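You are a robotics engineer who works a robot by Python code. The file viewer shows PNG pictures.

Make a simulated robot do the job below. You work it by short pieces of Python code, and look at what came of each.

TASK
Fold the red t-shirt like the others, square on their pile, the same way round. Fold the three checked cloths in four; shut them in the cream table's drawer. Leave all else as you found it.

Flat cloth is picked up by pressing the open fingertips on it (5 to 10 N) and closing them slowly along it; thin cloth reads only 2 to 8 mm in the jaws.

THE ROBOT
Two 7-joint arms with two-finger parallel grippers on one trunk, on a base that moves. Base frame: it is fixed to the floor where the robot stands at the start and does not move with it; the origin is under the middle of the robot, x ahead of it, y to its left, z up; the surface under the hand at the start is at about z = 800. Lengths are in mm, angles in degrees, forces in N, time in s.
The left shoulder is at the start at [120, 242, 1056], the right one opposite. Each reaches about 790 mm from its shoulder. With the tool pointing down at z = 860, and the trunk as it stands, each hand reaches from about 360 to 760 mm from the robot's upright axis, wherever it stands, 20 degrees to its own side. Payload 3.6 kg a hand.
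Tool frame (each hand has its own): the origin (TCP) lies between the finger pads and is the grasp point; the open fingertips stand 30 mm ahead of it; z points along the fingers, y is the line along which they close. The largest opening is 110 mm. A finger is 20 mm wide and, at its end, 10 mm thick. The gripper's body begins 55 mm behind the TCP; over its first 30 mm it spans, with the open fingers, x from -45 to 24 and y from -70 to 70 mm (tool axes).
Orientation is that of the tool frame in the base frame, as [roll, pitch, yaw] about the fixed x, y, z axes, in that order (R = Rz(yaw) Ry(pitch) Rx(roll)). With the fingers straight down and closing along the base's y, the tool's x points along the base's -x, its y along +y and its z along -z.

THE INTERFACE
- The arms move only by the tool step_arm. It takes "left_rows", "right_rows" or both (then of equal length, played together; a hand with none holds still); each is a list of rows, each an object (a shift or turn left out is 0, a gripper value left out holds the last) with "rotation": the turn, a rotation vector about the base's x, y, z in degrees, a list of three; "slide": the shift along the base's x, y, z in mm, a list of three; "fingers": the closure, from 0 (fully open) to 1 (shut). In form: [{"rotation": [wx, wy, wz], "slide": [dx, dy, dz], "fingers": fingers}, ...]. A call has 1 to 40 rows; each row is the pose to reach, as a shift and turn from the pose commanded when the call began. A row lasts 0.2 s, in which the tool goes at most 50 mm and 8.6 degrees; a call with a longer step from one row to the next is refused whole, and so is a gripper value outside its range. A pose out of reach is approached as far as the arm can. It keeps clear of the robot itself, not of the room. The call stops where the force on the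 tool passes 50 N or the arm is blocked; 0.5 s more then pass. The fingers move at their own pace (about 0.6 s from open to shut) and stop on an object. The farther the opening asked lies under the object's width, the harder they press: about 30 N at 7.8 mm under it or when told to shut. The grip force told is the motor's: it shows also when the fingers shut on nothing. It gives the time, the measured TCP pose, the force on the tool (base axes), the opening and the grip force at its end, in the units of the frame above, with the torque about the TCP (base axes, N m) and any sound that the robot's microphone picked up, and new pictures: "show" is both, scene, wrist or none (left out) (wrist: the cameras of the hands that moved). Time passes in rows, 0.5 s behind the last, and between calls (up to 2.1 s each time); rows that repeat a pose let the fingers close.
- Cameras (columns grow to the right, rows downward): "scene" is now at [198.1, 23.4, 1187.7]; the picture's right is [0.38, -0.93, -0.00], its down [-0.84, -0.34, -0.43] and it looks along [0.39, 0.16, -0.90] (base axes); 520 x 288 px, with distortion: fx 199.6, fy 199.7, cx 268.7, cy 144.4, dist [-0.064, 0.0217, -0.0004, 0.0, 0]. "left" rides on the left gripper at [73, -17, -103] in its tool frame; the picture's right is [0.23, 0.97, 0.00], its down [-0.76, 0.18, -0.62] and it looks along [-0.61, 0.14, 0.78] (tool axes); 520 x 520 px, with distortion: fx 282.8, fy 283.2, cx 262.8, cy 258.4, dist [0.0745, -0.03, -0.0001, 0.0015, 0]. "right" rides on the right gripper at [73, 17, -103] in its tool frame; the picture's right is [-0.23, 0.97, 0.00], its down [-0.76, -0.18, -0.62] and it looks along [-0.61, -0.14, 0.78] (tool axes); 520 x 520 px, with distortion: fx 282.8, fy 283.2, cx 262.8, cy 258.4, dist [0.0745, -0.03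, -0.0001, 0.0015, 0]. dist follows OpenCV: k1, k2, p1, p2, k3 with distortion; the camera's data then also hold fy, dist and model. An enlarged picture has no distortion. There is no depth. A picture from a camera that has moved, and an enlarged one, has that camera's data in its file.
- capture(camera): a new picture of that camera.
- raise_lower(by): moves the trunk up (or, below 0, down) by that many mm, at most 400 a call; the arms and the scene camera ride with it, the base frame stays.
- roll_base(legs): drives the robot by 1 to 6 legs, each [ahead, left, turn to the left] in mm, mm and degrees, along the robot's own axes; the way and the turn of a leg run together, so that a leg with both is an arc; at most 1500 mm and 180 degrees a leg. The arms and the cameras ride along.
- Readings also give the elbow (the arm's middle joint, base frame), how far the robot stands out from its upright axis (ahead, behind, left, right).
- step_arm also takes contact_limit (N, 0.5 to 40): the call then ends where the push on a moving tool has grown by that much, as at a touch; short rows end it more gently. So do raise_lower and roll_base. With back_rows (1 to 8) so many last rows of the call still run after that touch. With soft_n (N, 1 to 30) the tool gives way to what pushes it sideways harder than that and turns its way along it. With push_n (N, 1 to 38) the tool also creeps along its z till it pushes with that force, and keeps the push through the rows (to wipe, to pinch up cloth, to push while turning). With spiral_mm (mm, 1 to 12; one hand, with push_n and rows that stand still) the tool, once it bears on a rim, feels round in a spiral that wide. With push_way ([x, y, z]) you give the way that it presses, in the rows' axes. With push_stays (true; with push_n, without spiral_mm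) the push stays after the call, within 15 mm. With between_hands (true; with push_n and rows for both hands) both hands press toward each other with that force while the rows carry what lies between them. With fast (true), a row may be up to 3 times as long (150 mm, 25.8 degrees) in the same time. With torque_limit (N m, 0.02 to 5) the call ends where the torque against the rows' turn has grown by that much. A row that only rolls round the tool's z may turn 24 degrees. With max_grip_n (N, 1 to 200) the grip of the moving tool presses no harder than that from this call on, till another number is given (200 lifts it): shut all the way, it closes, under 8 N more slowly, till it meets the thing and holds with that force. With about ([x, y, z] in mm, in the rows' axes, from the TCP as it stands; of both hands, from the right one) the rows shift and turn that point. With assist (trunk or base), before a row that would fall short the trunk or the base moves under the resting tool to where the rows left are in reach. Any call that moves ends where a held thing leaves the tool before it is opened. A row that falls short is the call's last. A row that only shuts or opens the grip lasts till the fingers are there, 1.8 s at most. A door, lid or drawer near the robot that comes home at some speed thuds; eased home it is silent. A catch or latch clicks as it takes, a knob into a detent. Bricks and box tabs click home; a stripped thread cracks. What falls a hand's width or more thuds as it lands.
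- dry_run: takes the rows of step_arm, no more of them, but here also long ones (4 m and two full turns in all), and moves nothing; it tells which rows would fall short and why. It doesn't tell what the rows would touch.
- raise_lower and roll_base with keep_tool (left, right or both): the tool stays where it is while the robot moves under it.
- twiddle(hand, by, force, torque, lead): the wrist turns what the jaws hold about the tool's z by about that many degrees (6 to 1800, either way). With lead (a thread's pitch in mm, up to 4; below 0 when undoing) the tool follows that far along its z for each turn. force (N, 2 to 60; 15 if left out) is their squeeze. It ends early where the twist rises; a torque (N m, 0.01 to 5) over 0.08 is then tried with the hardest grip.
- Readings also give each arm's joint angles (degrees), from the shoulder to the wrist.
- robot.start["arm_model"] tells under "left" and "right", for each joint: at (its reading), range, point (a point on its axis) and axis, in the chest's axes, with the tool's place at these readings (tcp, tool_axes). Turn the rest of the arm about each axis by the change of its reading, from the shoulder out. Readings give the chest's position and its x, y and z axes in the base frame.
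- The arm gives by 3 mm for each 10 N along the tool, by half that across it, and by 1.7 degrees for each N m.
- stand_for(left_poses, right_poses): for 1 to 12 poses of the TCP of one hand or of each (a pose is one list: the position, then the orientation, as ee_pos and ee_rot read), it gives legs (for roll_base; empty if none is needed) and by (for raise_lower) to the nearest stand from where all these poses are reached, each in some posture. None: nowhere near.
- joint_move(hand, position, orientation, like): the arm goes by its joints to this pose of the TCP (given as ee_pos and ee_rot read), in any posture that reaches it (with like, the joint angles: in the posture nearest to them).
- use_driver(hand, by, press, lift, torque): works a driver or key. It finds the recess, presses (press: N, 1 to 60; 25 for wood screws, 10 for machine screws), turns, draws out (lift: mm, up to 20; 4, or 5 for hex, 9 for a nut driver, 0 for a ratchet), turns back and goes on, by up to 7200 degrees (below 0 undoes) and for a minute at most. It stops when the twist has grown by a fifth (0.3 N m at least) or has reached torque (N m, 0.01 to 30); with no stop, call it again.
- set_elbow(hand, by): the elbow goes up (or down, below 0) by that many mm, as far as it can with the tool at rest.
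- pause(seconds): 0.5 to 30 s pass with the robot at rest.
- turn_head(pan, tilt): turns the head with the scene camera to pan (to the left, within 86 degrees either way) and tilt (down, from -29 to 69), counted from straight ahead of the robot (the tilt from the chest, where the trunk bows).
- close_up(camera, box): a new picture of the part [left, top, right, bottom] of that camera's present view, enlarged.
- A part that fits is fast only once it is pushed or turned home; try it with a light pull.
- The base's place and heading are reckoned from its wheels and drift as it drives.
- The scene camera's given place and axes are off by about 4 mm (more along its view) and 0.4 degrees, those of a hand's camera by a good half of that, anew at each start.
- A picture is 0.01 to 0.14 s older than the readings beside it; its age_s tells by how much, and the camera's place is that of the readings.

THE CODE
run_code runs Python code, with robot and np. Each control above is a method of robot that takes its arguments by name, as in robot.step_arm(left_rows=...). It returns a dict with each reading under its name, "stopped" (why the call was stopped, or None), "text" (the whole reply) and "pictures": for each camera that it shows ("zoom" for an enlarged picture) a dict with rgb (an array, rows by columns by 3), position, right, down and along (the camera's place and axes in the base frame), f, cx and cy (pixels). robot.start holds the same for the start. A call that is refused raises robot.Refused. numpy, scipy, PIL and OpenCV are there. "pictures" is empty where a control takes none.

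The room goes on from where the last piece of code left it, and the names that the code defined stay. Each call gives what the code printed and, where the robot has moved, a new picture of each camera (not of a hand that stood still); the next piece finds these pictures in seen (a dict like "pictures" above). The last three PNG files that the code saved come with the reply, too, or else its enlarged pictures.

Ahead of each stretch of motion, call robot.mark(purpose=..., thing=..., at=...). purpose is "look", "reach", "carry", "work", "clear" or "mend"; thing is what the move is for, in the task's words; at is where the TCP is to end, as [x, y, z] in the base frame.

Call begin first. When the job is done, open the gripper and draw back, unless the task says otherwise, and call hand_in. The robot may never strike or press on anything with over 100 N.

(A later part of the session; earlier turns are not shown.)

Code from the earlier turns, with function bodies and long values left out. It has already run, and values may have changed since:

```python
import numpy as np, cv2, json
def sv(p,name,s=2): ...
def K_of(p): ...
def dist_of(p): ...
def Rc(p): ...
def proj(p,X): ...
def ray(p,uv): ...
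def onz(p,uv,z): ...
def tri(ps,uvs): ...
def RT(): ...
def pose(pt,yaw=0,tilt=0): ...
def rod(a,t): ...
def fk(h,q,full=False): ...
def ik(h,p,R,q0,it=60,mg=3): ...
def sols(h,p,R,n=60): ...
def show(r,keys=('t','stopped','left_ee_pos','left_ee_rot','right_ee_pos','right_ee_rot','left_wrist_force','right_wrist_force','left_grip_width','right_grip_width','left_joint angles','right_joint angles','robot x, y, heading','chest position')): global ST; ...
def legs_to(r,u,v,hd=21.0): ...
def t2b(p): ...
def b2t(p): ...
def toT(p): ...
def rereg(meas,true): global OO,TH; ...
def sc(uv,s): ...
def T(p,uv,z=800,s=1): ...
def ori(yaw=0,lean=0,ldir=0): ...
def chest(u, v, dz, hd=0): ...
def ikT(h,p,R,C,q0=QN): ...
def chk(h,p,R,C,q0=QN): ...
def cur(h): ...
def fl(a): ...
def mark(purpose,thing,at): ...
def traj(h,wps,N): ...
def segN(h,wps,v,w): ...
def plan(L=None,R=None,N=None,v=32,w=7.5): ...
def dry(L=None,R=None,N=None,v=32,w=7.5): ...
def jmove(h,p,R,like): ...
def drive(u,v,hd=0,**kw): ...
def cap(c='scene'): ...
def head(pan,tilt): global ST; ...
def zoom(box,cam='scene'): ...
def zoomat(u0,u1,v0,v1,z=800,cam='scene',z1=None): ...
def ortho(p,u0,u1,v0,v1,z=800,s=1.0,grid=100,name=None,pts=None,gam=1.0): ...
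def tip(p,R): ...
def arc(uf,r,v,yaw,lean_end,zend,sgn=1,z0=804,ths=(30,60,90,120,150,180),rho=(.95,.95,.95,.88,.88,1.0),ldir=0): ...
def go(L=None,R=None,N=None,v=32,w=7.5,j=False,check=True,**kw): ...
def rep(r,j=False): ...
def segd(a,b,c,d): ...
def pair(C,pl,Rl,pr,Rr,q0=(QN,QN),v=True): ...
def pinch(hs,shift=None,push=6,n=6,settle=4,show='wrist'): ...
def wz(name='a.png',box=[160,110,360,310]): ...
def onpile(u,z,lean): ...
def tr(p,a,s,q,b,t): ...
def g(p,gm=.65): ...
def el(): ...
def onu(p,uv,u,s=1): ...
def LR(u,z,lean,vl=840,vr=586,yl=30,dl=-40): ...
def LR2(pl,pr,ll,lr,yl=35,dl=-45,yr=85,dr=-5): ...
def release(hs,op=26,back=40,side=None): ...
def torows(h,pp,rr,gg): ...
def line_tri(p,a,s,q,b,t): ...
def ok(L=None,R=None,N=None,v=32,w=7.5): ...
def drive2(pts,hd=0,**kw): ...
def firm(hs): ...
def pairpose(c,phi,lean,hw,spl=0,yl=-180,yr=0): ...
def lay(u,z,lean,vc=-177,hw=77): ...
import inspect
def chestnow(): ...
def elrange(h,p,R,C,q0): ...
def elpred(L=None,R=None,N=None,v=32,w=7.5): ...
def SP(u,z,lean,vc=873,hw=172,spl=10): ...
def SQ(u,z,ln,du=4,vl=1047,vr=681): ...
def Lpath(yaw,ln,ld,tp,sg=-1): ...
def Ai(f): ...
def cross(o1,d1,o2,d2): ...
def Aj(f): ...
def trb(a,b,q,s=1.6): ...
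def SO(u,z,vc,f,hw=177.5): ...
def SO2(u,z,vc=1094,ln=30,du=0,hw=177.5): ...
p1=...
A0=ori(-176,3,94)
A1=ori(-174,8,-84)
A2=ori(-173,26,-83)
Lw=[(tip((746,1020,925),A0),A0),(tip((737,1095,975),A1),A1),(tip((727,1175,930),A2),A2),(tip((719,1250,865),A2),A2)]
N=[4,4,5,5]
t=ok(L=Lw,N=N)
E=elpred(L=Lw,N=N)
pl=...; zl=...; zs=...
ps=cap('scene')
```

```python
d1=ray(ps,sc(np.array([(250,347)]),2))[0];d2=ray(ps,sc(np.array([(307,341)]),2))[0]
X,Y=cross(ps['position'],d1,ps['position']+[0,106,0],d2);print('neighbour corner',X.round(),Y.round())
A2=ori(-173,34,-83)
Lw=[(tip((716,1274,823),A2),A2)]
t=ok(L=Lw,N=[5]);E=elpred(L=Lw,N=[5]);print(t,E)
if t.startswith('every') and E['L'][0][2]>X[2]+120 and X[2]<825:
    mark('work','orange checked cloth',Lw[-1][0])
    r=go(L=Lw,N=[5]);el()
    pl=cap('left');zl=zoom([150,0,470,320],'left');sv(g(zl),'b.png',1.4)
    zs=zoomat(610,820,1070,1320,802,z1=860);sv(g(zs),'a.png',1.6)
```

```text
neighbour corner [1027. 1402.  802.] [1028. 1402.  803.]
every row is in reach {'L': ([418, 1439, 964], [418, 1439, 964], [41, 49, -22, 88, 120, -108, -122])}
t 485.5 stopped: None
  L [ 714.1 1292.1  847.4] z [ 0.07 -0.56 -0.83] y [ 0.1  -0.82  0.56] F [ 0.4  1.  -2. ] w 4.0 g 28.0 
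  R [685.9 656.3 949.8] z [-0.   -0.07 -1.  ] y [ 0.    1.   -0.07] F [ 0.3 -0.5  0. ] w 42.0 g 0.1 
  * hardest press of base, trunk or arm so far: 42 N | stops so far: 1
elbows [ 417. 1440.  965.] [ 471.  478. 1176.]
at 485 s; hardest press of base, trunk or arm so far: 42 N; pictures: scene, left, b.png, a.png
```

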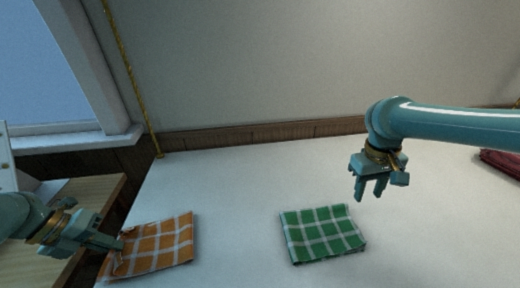

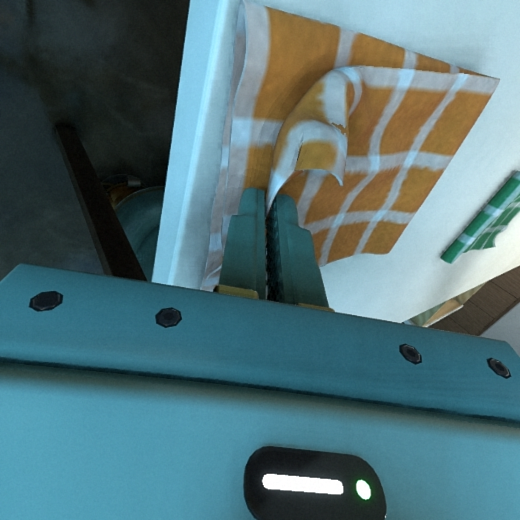

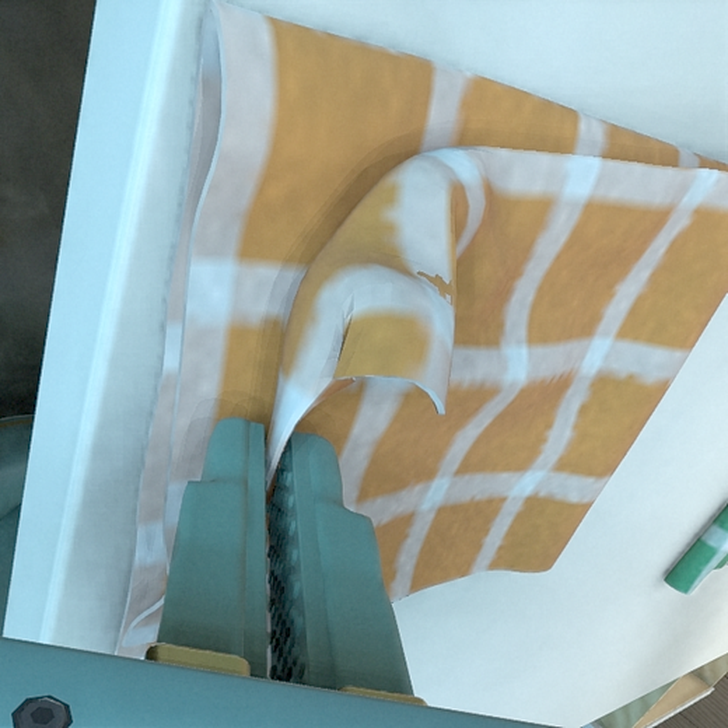

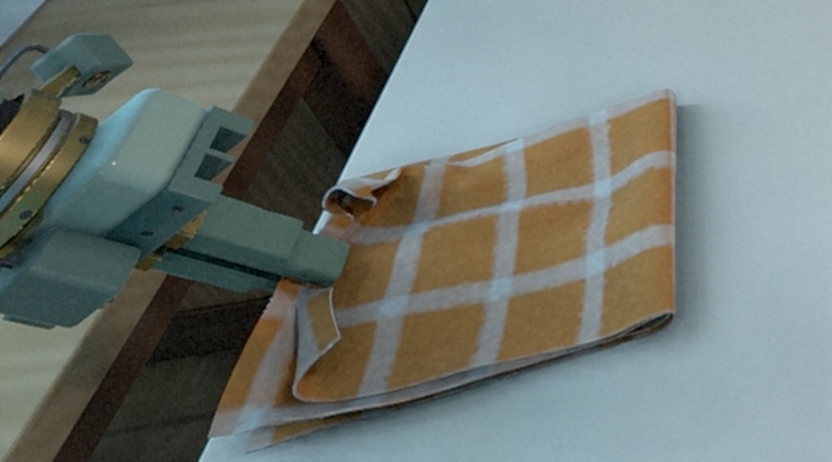

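```python
p,R=cur('L')
Lw=[(p+[-1,6,6],None,24),(p+[-4,42,14],None,26),(p+[-4,55,70],None,34)]
print(ok(L=Lw,N=[3,3,3]),elpred(L=Lw,N=[3,3,3]))
mark('clear','orange checked cloth',Lw[-1][0])
r=go(L=Lw,N=[3,3,3]);el()
pl=cap('left');zl=zoom([200,0,520,320],'left');sv(g(zl),'b.png',1.4)
zs=zoomat(610,820,1070,1320,802,z1=860);sv(g(zs),'a.png',1.6)
_=ortho([zs],600,830,1060,1340,z=812,s=3,grid=20,name='c.png',gam=.8)
```

```text
every row is in reach {'L': ([418, 1440, 966], [416, 1468, 1010], [48, 58, -22, 86, 134, -116, -120])}
t 487.8 stopped: None
  L [ 710.5 1346.6  918.5] z [ 0.07 -0.56 -0.83] y [ 0.1  -0.82  0.56] F [ 0.1  1.  -2.2] w 34.0 g 0.0 
  R [685.9 656.5 949.8] z [-0.   -0.07 -1.  ] y [ 0.    1.   -0.07] F [ 0.2 -0.4  0.4] w 42.0 g 0.0 
  * hardest press of base, trunk or arm so far: 42 N | stops so far: 1
elbows [ 416. 1469. 1012.] [ 471.  478. 1176.]
at 488 s; hardest press of base, trunk or arm so far: 42 N; pictures: scene, left, b.png, a.png, c.png
```

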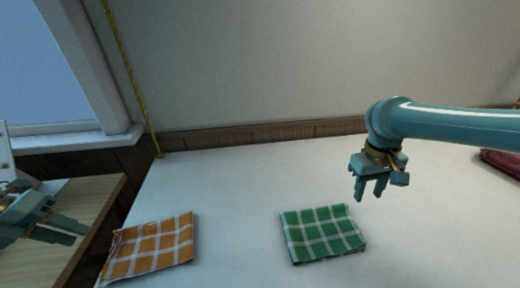

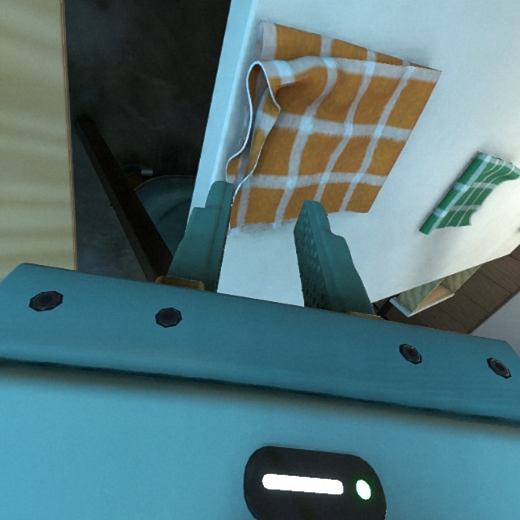

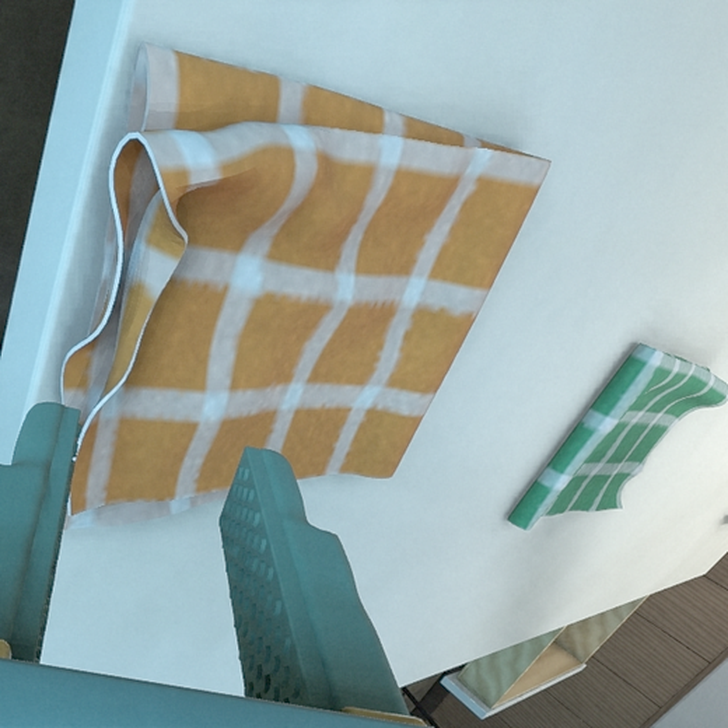

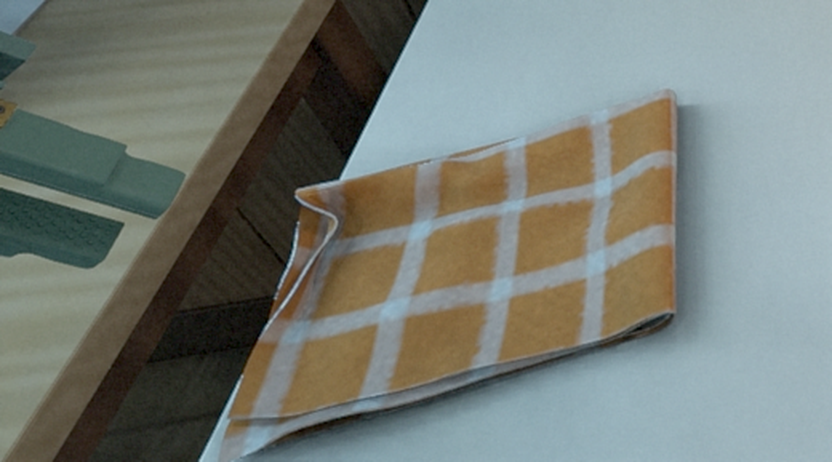

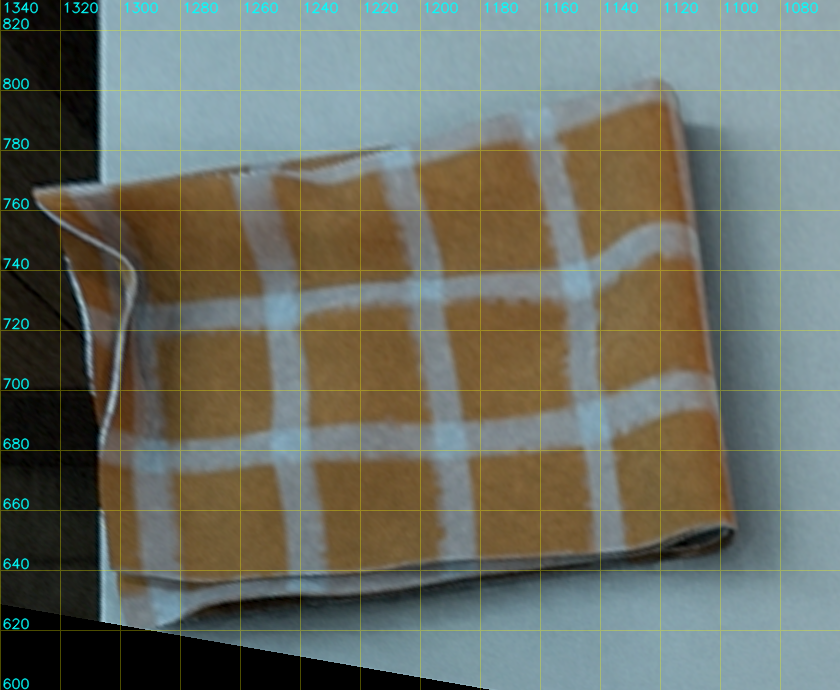

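```python
A=ori(-172,8,98);B=ori(0,8,-90)
Lw=[(tip((722,1220,900),ori(-172,14,-82)),ori(-172,14,-82),30),(tip((730,1112,858),A),A,29)]
Rw=[(tip((685,760,900),B),B,34),(tip((684,850,858),B),B,29)]
N=[5,5];t=ok(L=Lw,R=Rw,N=N);E=elpred(L=Lw,R=Rw,N=N);print(t,E)
if t.startswith('every') and min(E['R'][0][2],E['L'][0][2])>950:
    mark('reach','green and orange checked cloths',Lw[-1][0])
    r=go(L=Lw,R=Rw,N=N);el()
    pl=cap('left');pr=cap('right')
    a=ortho([pl],630,830,1060,1180,z=811,s=3.5,grid=20,gam=.8);b=ortho([pr],585,785,790,910,z=811,s=3.5,grid=20,gam=.8);sv(np.hstack([a,b]),'a.png',1.1)
```

```text
every row is in reach {'L': ([426, 1465, 1013], [566, 1314, 1035], [80, 24, -70, 89, 119, -137, -61]), 'R': ([582, 625, 1165], [582, 625, 1165], [109, 24, -111, 100, 121, -95, 103])}
t 490.8 stopped: None
  L [ 730.5 1108.2  887.1] z [-0.02  0.14 -0.99] y [ 0.14 -0.98 -0.14] F [ 1.   1.4 -2.3] w 30.0 g 0.1 
  R [684.2 853.8 887.8] z [-0.   -0.14 -0.99] y [-0.    0.99 -0.14] F [ 0.4 -0.4  0. ] w 28.8 g 0.1 
  * hardest press of base, trunk or arm so far: 42 N | stops so far: 1
elbows [ 566. 1315. 1035.] [ 582.  624. 1165.]
at 491 s; hardest press of base, trunk or arm so far: 42 N; pictures: scene, right, left, a.png
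```

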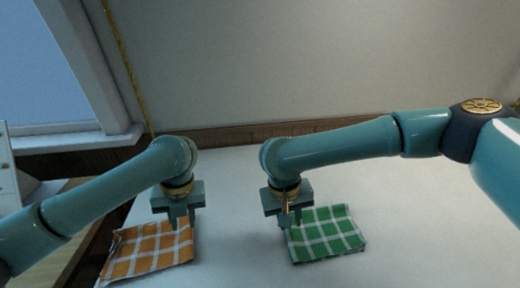

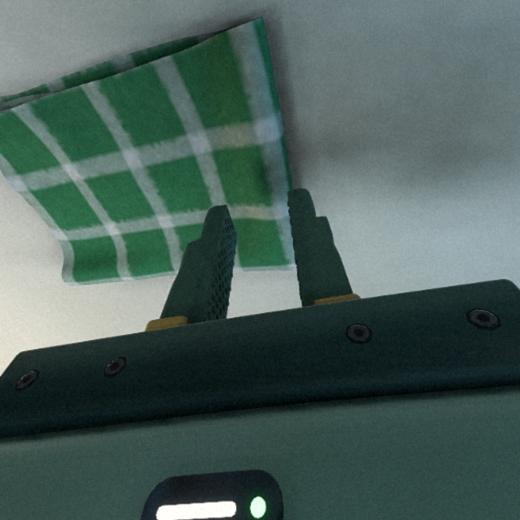

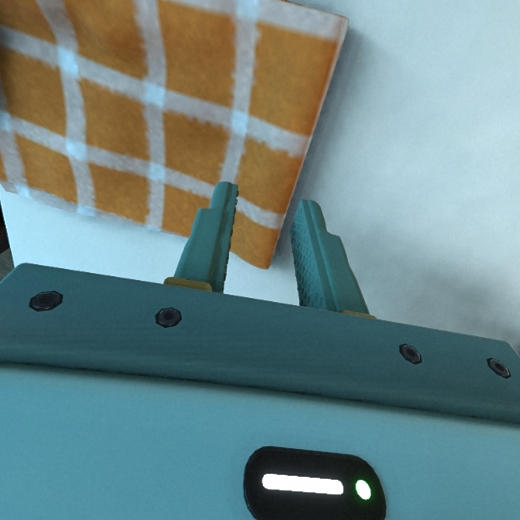

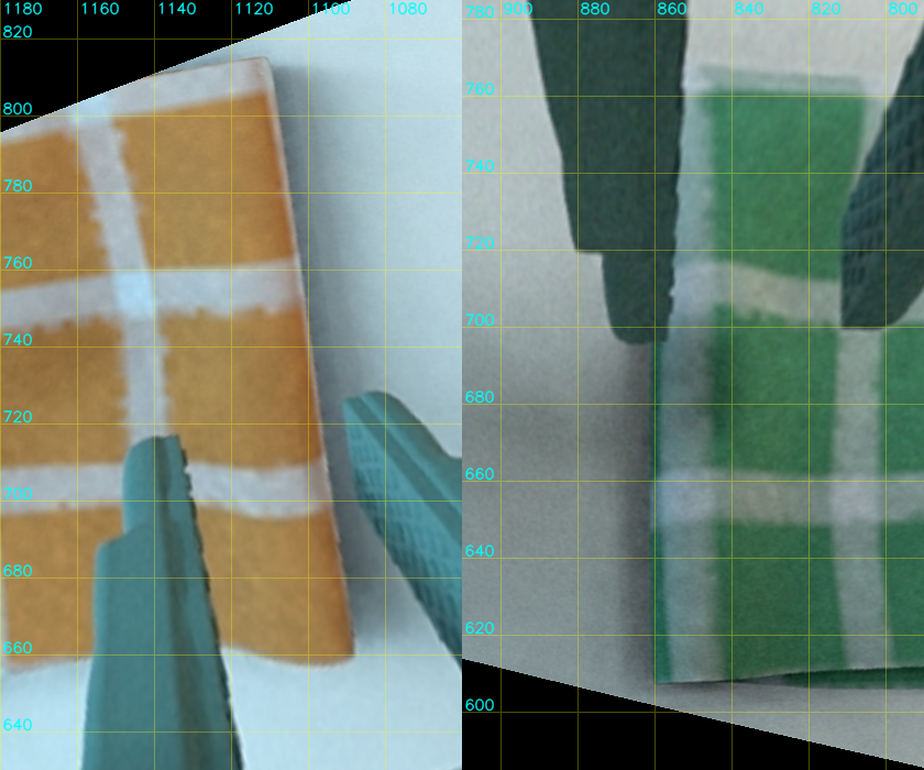

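```python
Lw=[(tip((736,1108,813),A),A,30)];Rw=[(tip((685,852,813),B),B,30)]
mark('reach','green and orange checked cloths',Lw[-1][0])
r=go(L=Lw,R=Rw,N=[4])
r=pinch('LR',{'L':[-1.5,11,0],'R':[0,-11,0]},settle=4,n=6,push=6)
r=firm('LR') or r
zl=zoom([150,30,420,300],'left');zr=zoom([120,30,390,300],'right');sv(np.hstack([g(zl),g(zr)]),'b.png',1.1)
zs=zoomat(600,820,640,1320,802,z1=830);sv(g(zs),'a.png',2)
```

```text
t 492.0 stopped: None
  L [ 736.5 1103.5  842.5] z [-0.02  0.14 -0.99] y [ 0.13 -0.98 -0.14] F [ 0.9  1.3 -2.1] w 30.0 g 0.1 
  R [685.  856.8 842.8] z [-0.   -0.14 -0.99] y [-0.    0.99 -0.14] F [ 0.1 -0.7  0.7] w 28.8 g 0.0 
  * hardest press of base, trunk or arm so far: 42 N | stops so far: 1
t 494.5 stopped: None
  L [ 734.2 1115.3  835.5] z [-0.01  0.13 -0.99] y [ 0.13 -0.98 -0.13] F [ 0.9 -0.4  6.8] w 8.0 g 22.2 
  R [684.2 844.2 835. ] z [ 0.   -0.14 -0.99] y [-0.    0.99 -0.14] F [-0.2  1.2  6.4] w 7.2 g 18.0 
  * hardest press of base, trunk or arm so far: 42 N | stops so far: 1
at 495 s; hardest press of base, trunk or arm so far: 42 N; pictures: scene, right, left, b.png, a.png
```

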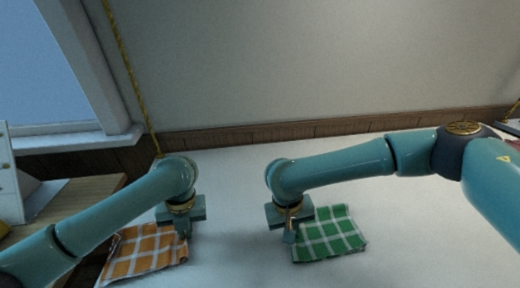

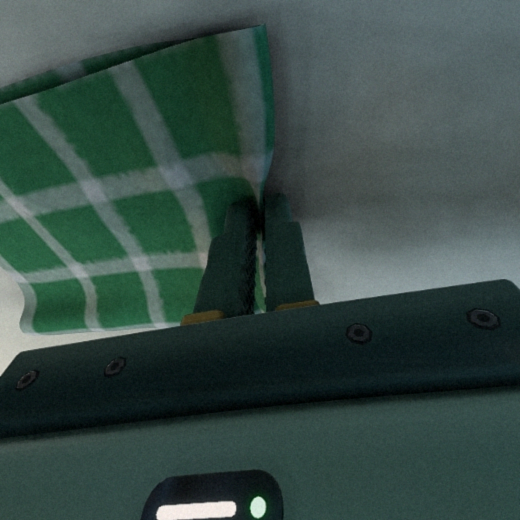

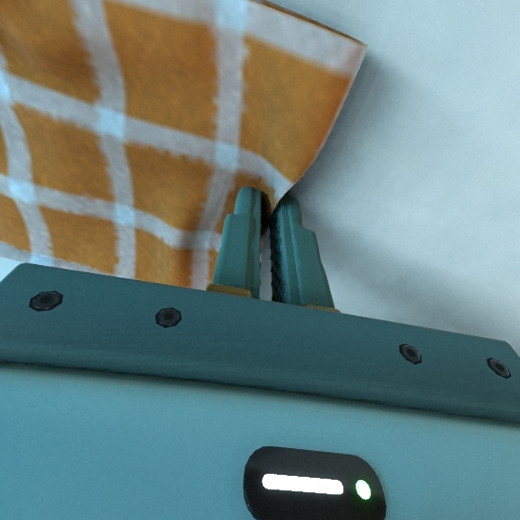

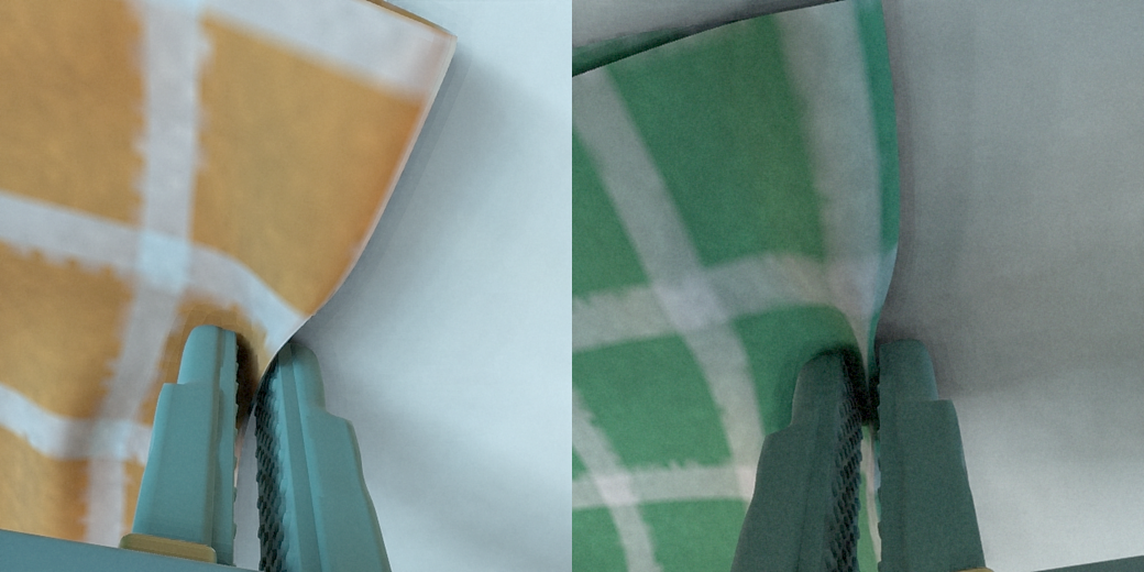

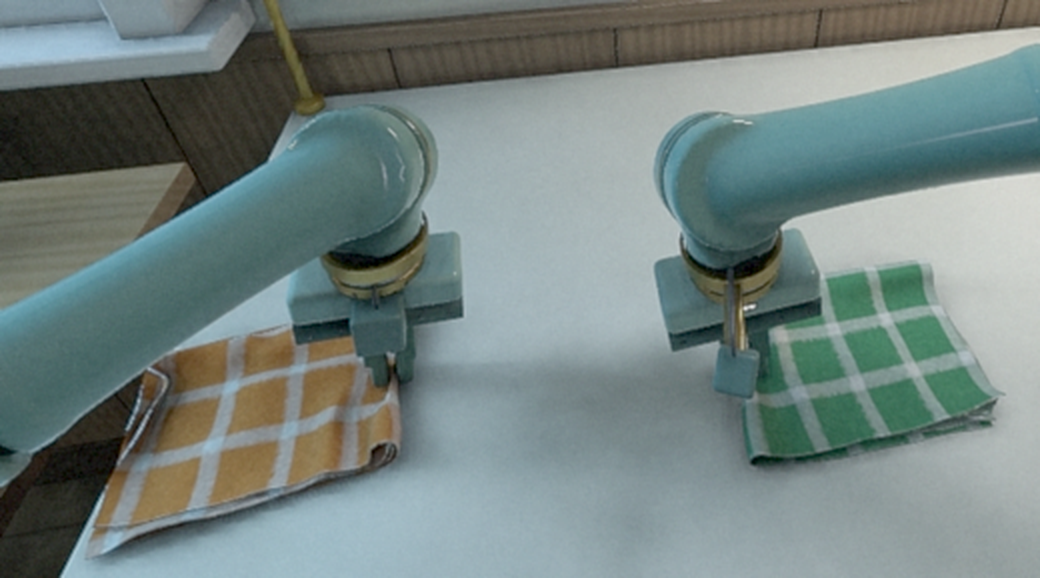

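```python
Lw=[(tip((731,1140,850),A),A,0)];Rw=[(tip((684,820,850),B),B,0)]
mark('carry','green and orange checked cloths',Lw[-1][0])
r=go(L=Lw,R=Rw,N=[4])
zl=zoom([150,30,420,300],'left');zr=zoom([120,30,390,300],'right');sv(np.hstack([g(zl),g(zr)]),'b.png',1.1)
zs=zoomat(600,820,640,1320,802,z1=830);sv(g(zs),'a.png',2)
```

```text
t 495.9 stopped: None
  L [ 731.5 1136.6  876.2] z [-0.03  0.14 -0.99] y [ 0.14 -0.98 -0.14] F [ 1.   1.2 -2.5] w 4.4 g 30.1 
  R [684.8 823.9 876.7] z [ 0.   -0.14 -0.99] y [-0.    0.99 -0.14] F [-0.2 -0.4  0. ] w 4.4 g 29.9 
  * hardest press of base, trunk or arm so far: 42 N | stops so far: 1
at 496 s; hardest press of base, trunk or arm so far: 42 N; pictures: scene, right, left, b.png, a.png
```

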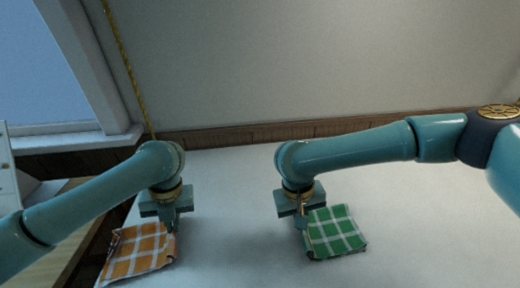

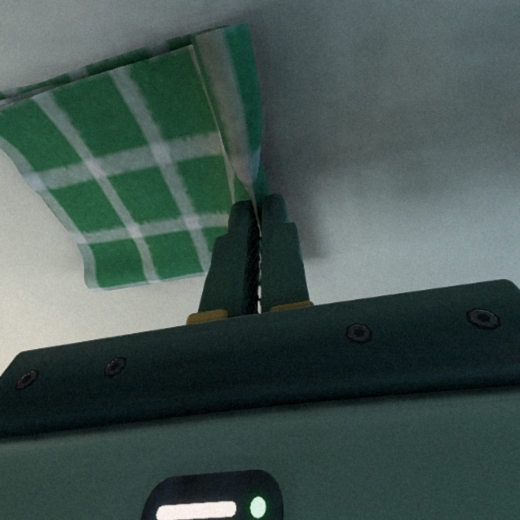

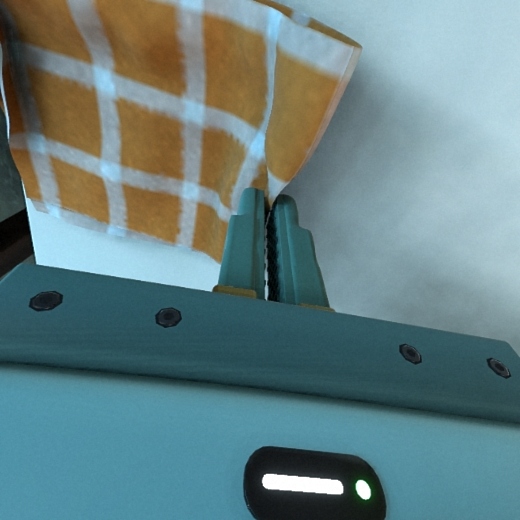

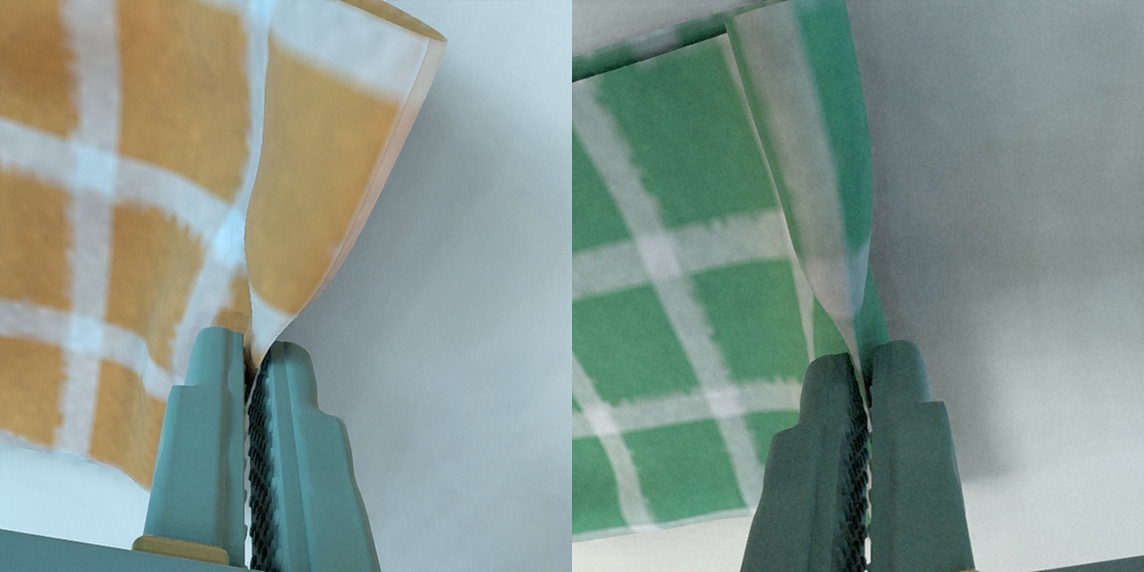

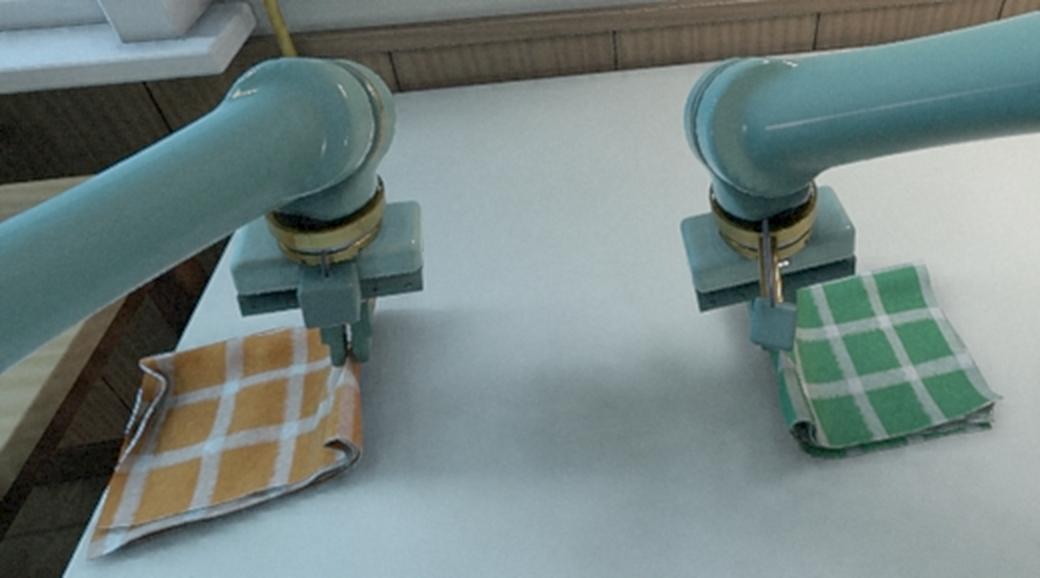

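```python
A=ori(-180,0,0);B=ori(0,0,0)
Lw=[(tip((722,1195,930),A),A),(tip((705,1215,1040),A),A)];Rw=[(tip((684,760,930),B),B),(tip((690,735,1040),B),B)]
N=[5,6];t=ok(L=Lw,R=Rw,N=N);E=elpred(L=Lw,R=Rw,N=N);print(t,E)
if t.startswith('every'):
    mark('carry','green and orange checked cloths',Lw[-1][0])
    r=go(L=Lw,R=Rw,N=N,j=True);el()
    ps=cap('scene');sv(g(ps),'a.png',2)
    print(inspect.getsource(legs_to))
```

```text
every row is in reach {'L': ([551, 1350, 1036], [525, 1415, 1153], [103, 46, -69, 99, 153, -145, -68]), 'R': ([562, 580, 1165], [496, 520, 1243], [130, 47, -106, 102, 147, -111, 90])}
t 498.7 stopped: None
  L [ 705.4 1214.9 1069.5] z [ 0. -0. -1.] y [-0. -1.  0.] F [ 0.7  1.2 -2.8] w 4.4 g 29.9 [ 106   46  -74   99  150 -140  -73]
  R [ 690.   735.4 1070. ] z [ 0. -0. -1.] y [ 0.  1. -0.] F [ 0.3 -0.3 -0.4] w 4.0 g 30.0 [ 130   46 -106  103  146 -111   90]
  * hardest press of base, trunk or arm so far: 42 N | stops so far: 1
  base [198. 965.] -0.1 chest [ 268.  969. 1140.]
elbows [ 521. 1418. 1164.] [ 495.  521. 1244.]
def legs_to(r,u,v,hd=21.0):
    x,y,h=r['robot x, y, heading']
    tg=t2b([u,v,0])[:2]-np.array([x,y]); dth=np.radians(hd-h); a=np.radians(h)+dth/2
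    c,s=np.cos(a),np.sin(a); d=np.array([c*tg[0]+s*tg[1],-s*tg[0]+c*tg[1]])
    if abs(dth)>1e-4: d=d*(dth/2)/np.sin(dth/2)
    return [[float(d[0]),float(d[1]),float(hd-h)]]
at 499 s; hardest press of base, trunk or arm so far: 42 N; pictures: scene, right, left, a.png
```

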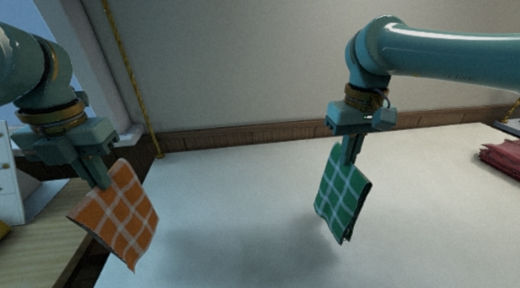

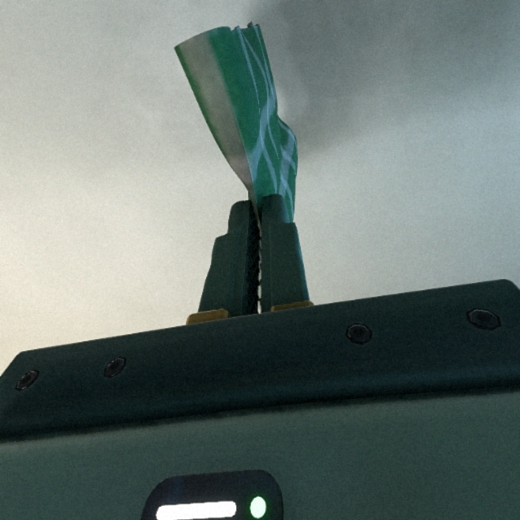

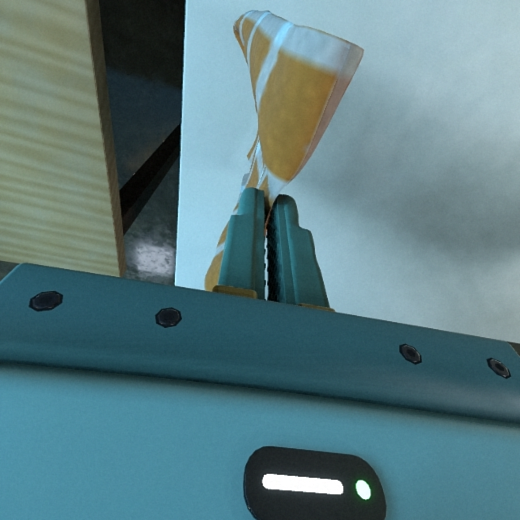

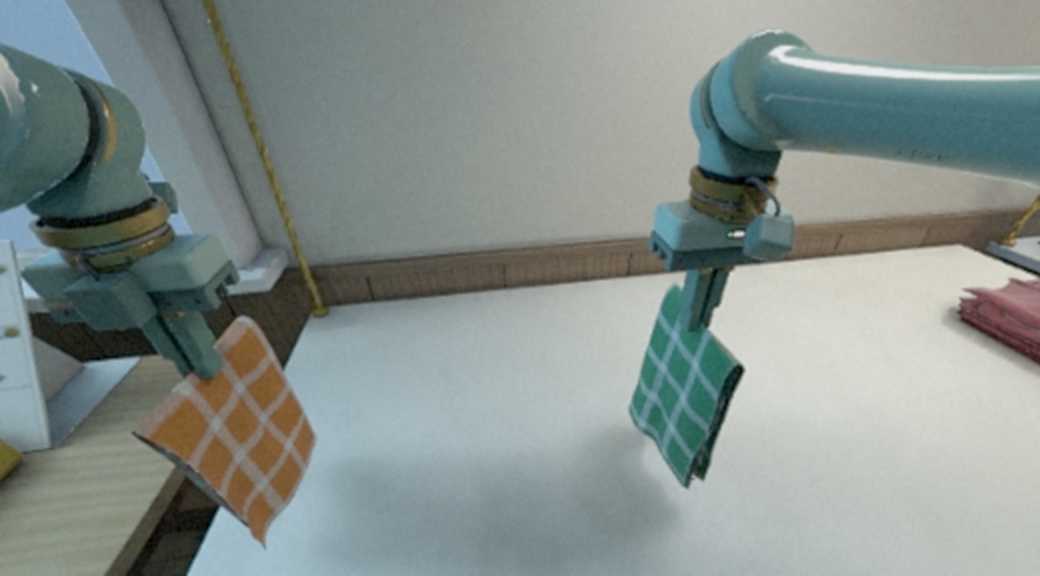

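```python
mark('carry','green and orange checked cloths',[320,-225,1070])
r=drive2([(-135,420),(-180,5)]);el()
ps=head(0,58);sv(g(ps),'a.png',2)
```

```text
t 506.0 stopped: None
  L [ 323.8  264.5 1069.6] z [ 0. -0. -1.] y [ 0.01 -1.    0.  ] F [ 0.7  1.  -2.6] w 4.4 g 30.1 [ 106   46  -74   99  150 -140  -73]
  R [ 316.5 -215.5 1069.9] z [ 0. -0. -1.] y [-0.01  1.   -0.  ] F [ 0.3 -0.7 -0.3] w 4.0 g 30.3 [ 130   47 -106  103  146 -111   90]
  * hardest press of base, trunk or arm so far: 42 N | stops so far: 1
  base [-180.   13.] 0.7 chest [-109.   11. 1140.]
elbows [ 135.  465. 1164.] [ 126. -433. 1244.]
at 507 s; hardest press of base, trunk or arm so far: 42 N; pictures: scene, right, left, a.png
```

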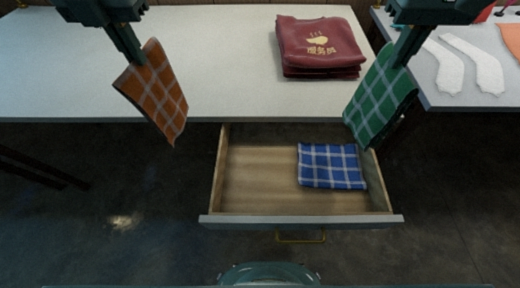

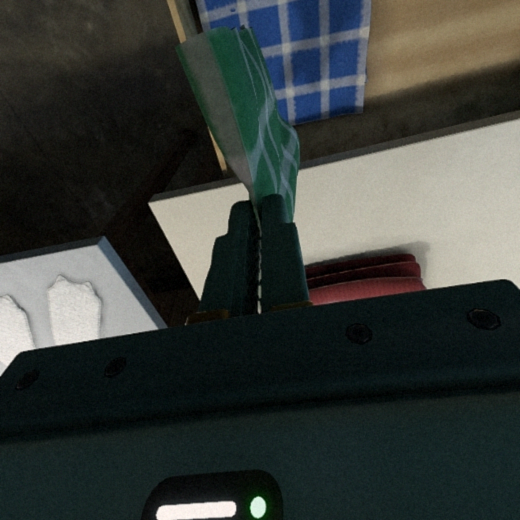

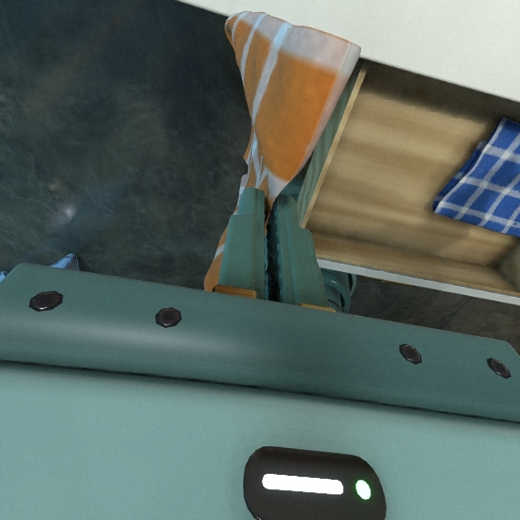

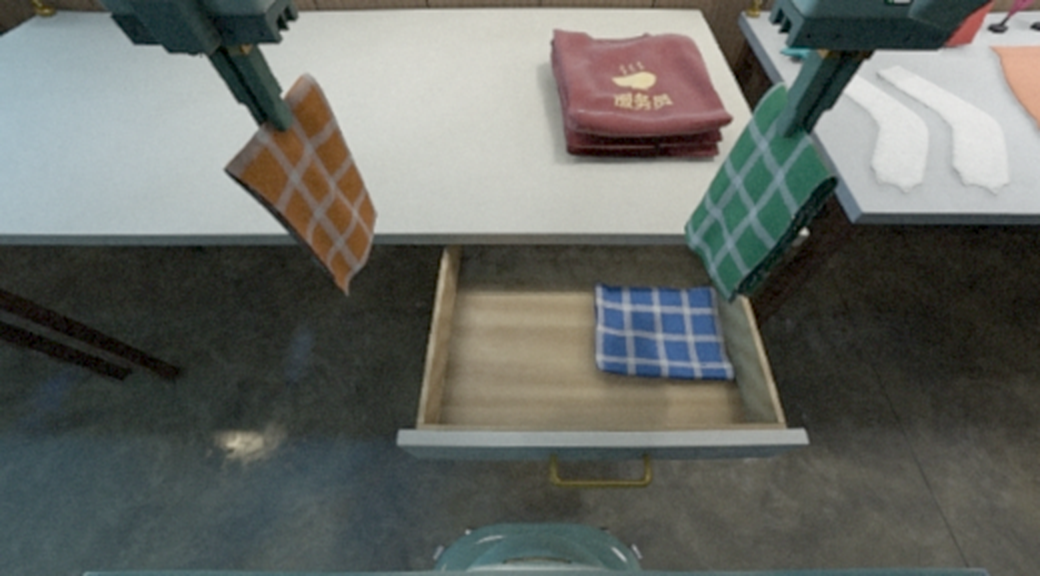

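```python
zs=zoom([185,105,415,250]);sv(g(zs),'a.png',2.2);pl=cap('left');pr=cap('right')
_=ortho([zs],60,520,-360,240,z=697,s=1.6,grid=50,name='b.png',gam=.7)
print('table edge',T(ps,[(100,234),(450,233),(680,233)],802,2),'left cam',T(pl,[(362,58),(519,95)],802),'right cam',T(pr,[(150,202),(519,122)],802))
print('front top',T(ps,[(398,430),(806,429),(398,445),(808,444)],773,2))
print('left wall top inner',T(ps,[(424,422),(449,250)],762,2),'left cam',T(pl,[(303,226),(366,68)],762))
print('blue',T(ps,[(596,285),(597,372),(733,379)],702,2),T(pl,[(433,210),(504,118)],702))
```

```text
table edge [[ 380.  728.  802.]
 [ 387.  156.  802.]
 [ 393. -200.  802.]] left cam [[396. 177. 802.]
 [404.  -7. 802.]] right cam [[ 398. -400.  802.]
 [ 396.   74.  802.]]
front top [[  97.  188.  773.]
 [ 104. -320.  773.]
 [  79.  185.  773.]
 [  86. -317.  773.]]
left wall top inner [[110. 161. 762.]
 [384. 165. 762.]] left cam [[165. 156. 762.]
 [389. 156. 762.]]
blue [[ 359.  -79.  702.]
 [ 203.  -72.  702.]
 [ 194. -278.  702.]] [[219. -82. 702.]
 [377. -88. 702.]]
at 509 s; hardest press of base, trunk or arm so far: 42 N; pictures: a.png, b.png
```

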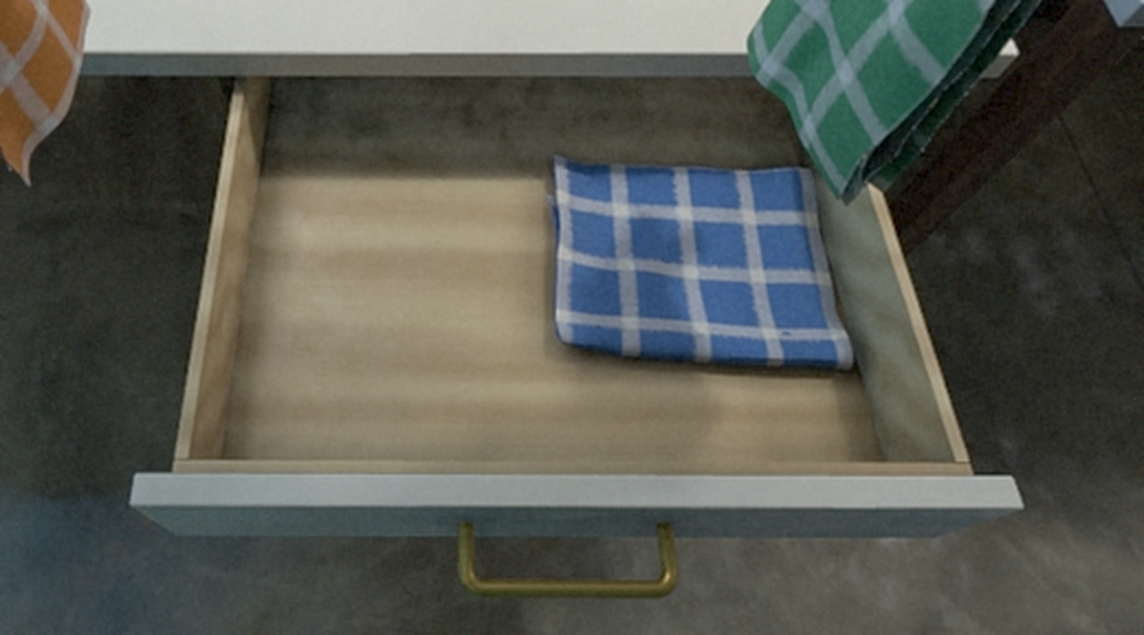

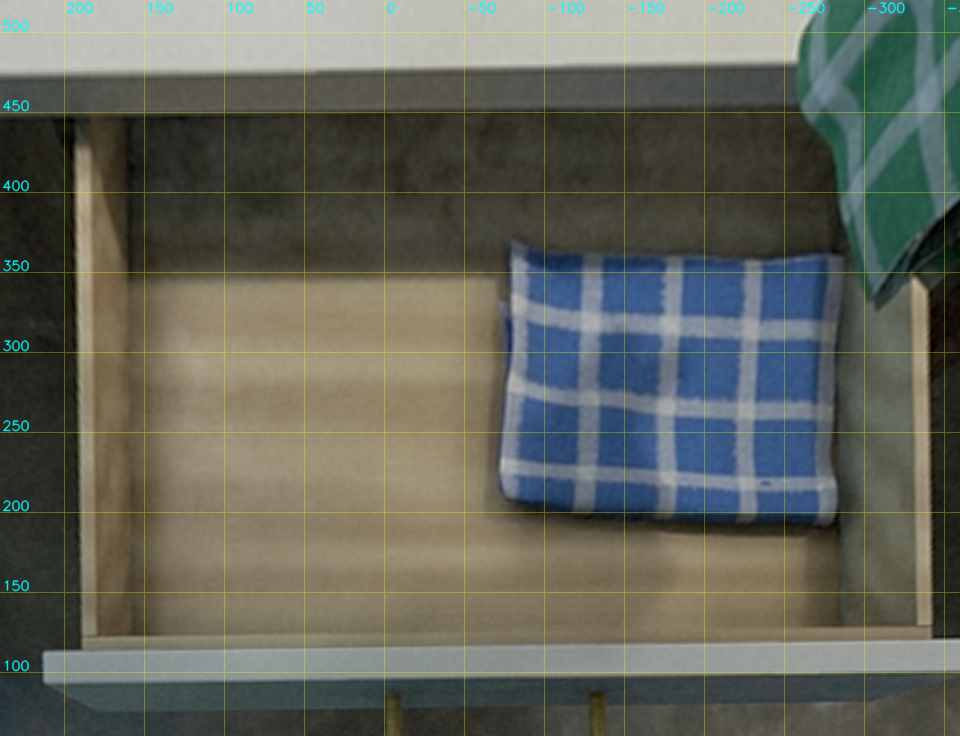

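```python
print('green hem',tr(ps,(732,300),2,pr,(251,23),1),'orange hem',onu(ps,[(346,293)],250,2))
def DL(h,u,v,z,ln):
    A=ori(0 if h=='R' else -180,ln,90);return (tip([u,v,z],A),A)
KG=[(262,-20,968,8),(258,128,925,14),(258,133,900,15),(258,108,878,18),(258,38,803,24),(258,-20,742,27),(258,-50,710,28)]
NG=[7,6,3,2,4,4,4]
Rw=[DL('R',*k) for k in KG];print(ok(R=Rw,N=NG)[:300],elpred(R=Rw,N=NG))
Lw=[DL('L',k[0],k[1],k[2]+10,k[3]) for k in KG[1:]];Rp=[DL('R',300,-300,1000,0)]+[(None,)]*5
print(ok(L=Lw,R=Rp)[:400],elpred(L=Lw))
```

```text
green hem (array([ 237.2, -212.6,  867.4]), np.float64(5.4)) orange hem [[250. 265. 845.]]
every row is in reach {'R': ([161, -393, 1035], [161, -393, 1035], [80, 38, -107, 102, 89, -45, 78])}
left hand would fall short: row 19 (row 19: joint 2 at its end (1 is at the shoulder); short by 7.0 mm and 0.0 degrees; the last pose is in reach with the trunk moved by -50.0 mm; with assist the robot looks for a place from which the rows are in reach) {'L': ([137, 119, 974], [137, 119, 974], [65, -21, -84, 48, 94, -137, -59])}
at 509 s; hardest press of base, trunk or arm so far: 42 N; pictures: scene
```

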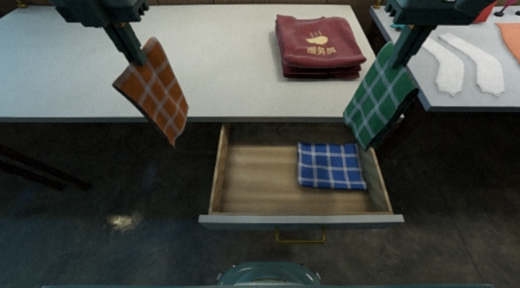

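```python
KG=[(262,-20,968,8),(258,128,922,14),(258,133,895,15),(258,108,872,18),(258,38,799,24),(258,-18,742,27),(258,-46,712,28)]
Rw=[DL('R',*k) for k in KG]
mark('carry','green checked cloth',Rw[-1][0])
r=go(R=Rw,N=NG,j=True);el()
ps=cap('scene');zs=zoom([185,105,415,250]);sv(g(zs),'a.png',2.2);pr=cap('right')
_=ortho([pr],150,380,-100,180,z=703,s=3,grid=20,name='b.png',gam=.7)
```

```text
t 515.1 stopped: None
  L [ 323.8  265.1 1069.6] z [ 0. -0. -1.] y [ 0.01 -1.    0.  ] F [ 0.6  1.2 -2.5] w 4.4 g 29.8 [ 106   46  -74   99  150 -140  -73]
  R [258.2 -60.  738.6] z [-0.    0.46 -0.89] y [0.   0.89 0.46] F [ 0.2 -0.5  0.1] w 4.0 g 30.4 [  81   37 -108  103   89  -46   80]
  * hardest press of base, trunk or arm so far: 42 N | stops so far: 1
  base [-180.   14.] 0.7 chest [-109.   12. 1140.]
elbows [ 135.  465. 1164.] [ 163. -390. 1036.]
at 515 s; hardest press of base, trunk or arm so far: 42 N; pictures: scene, right, a.png, b.png
```

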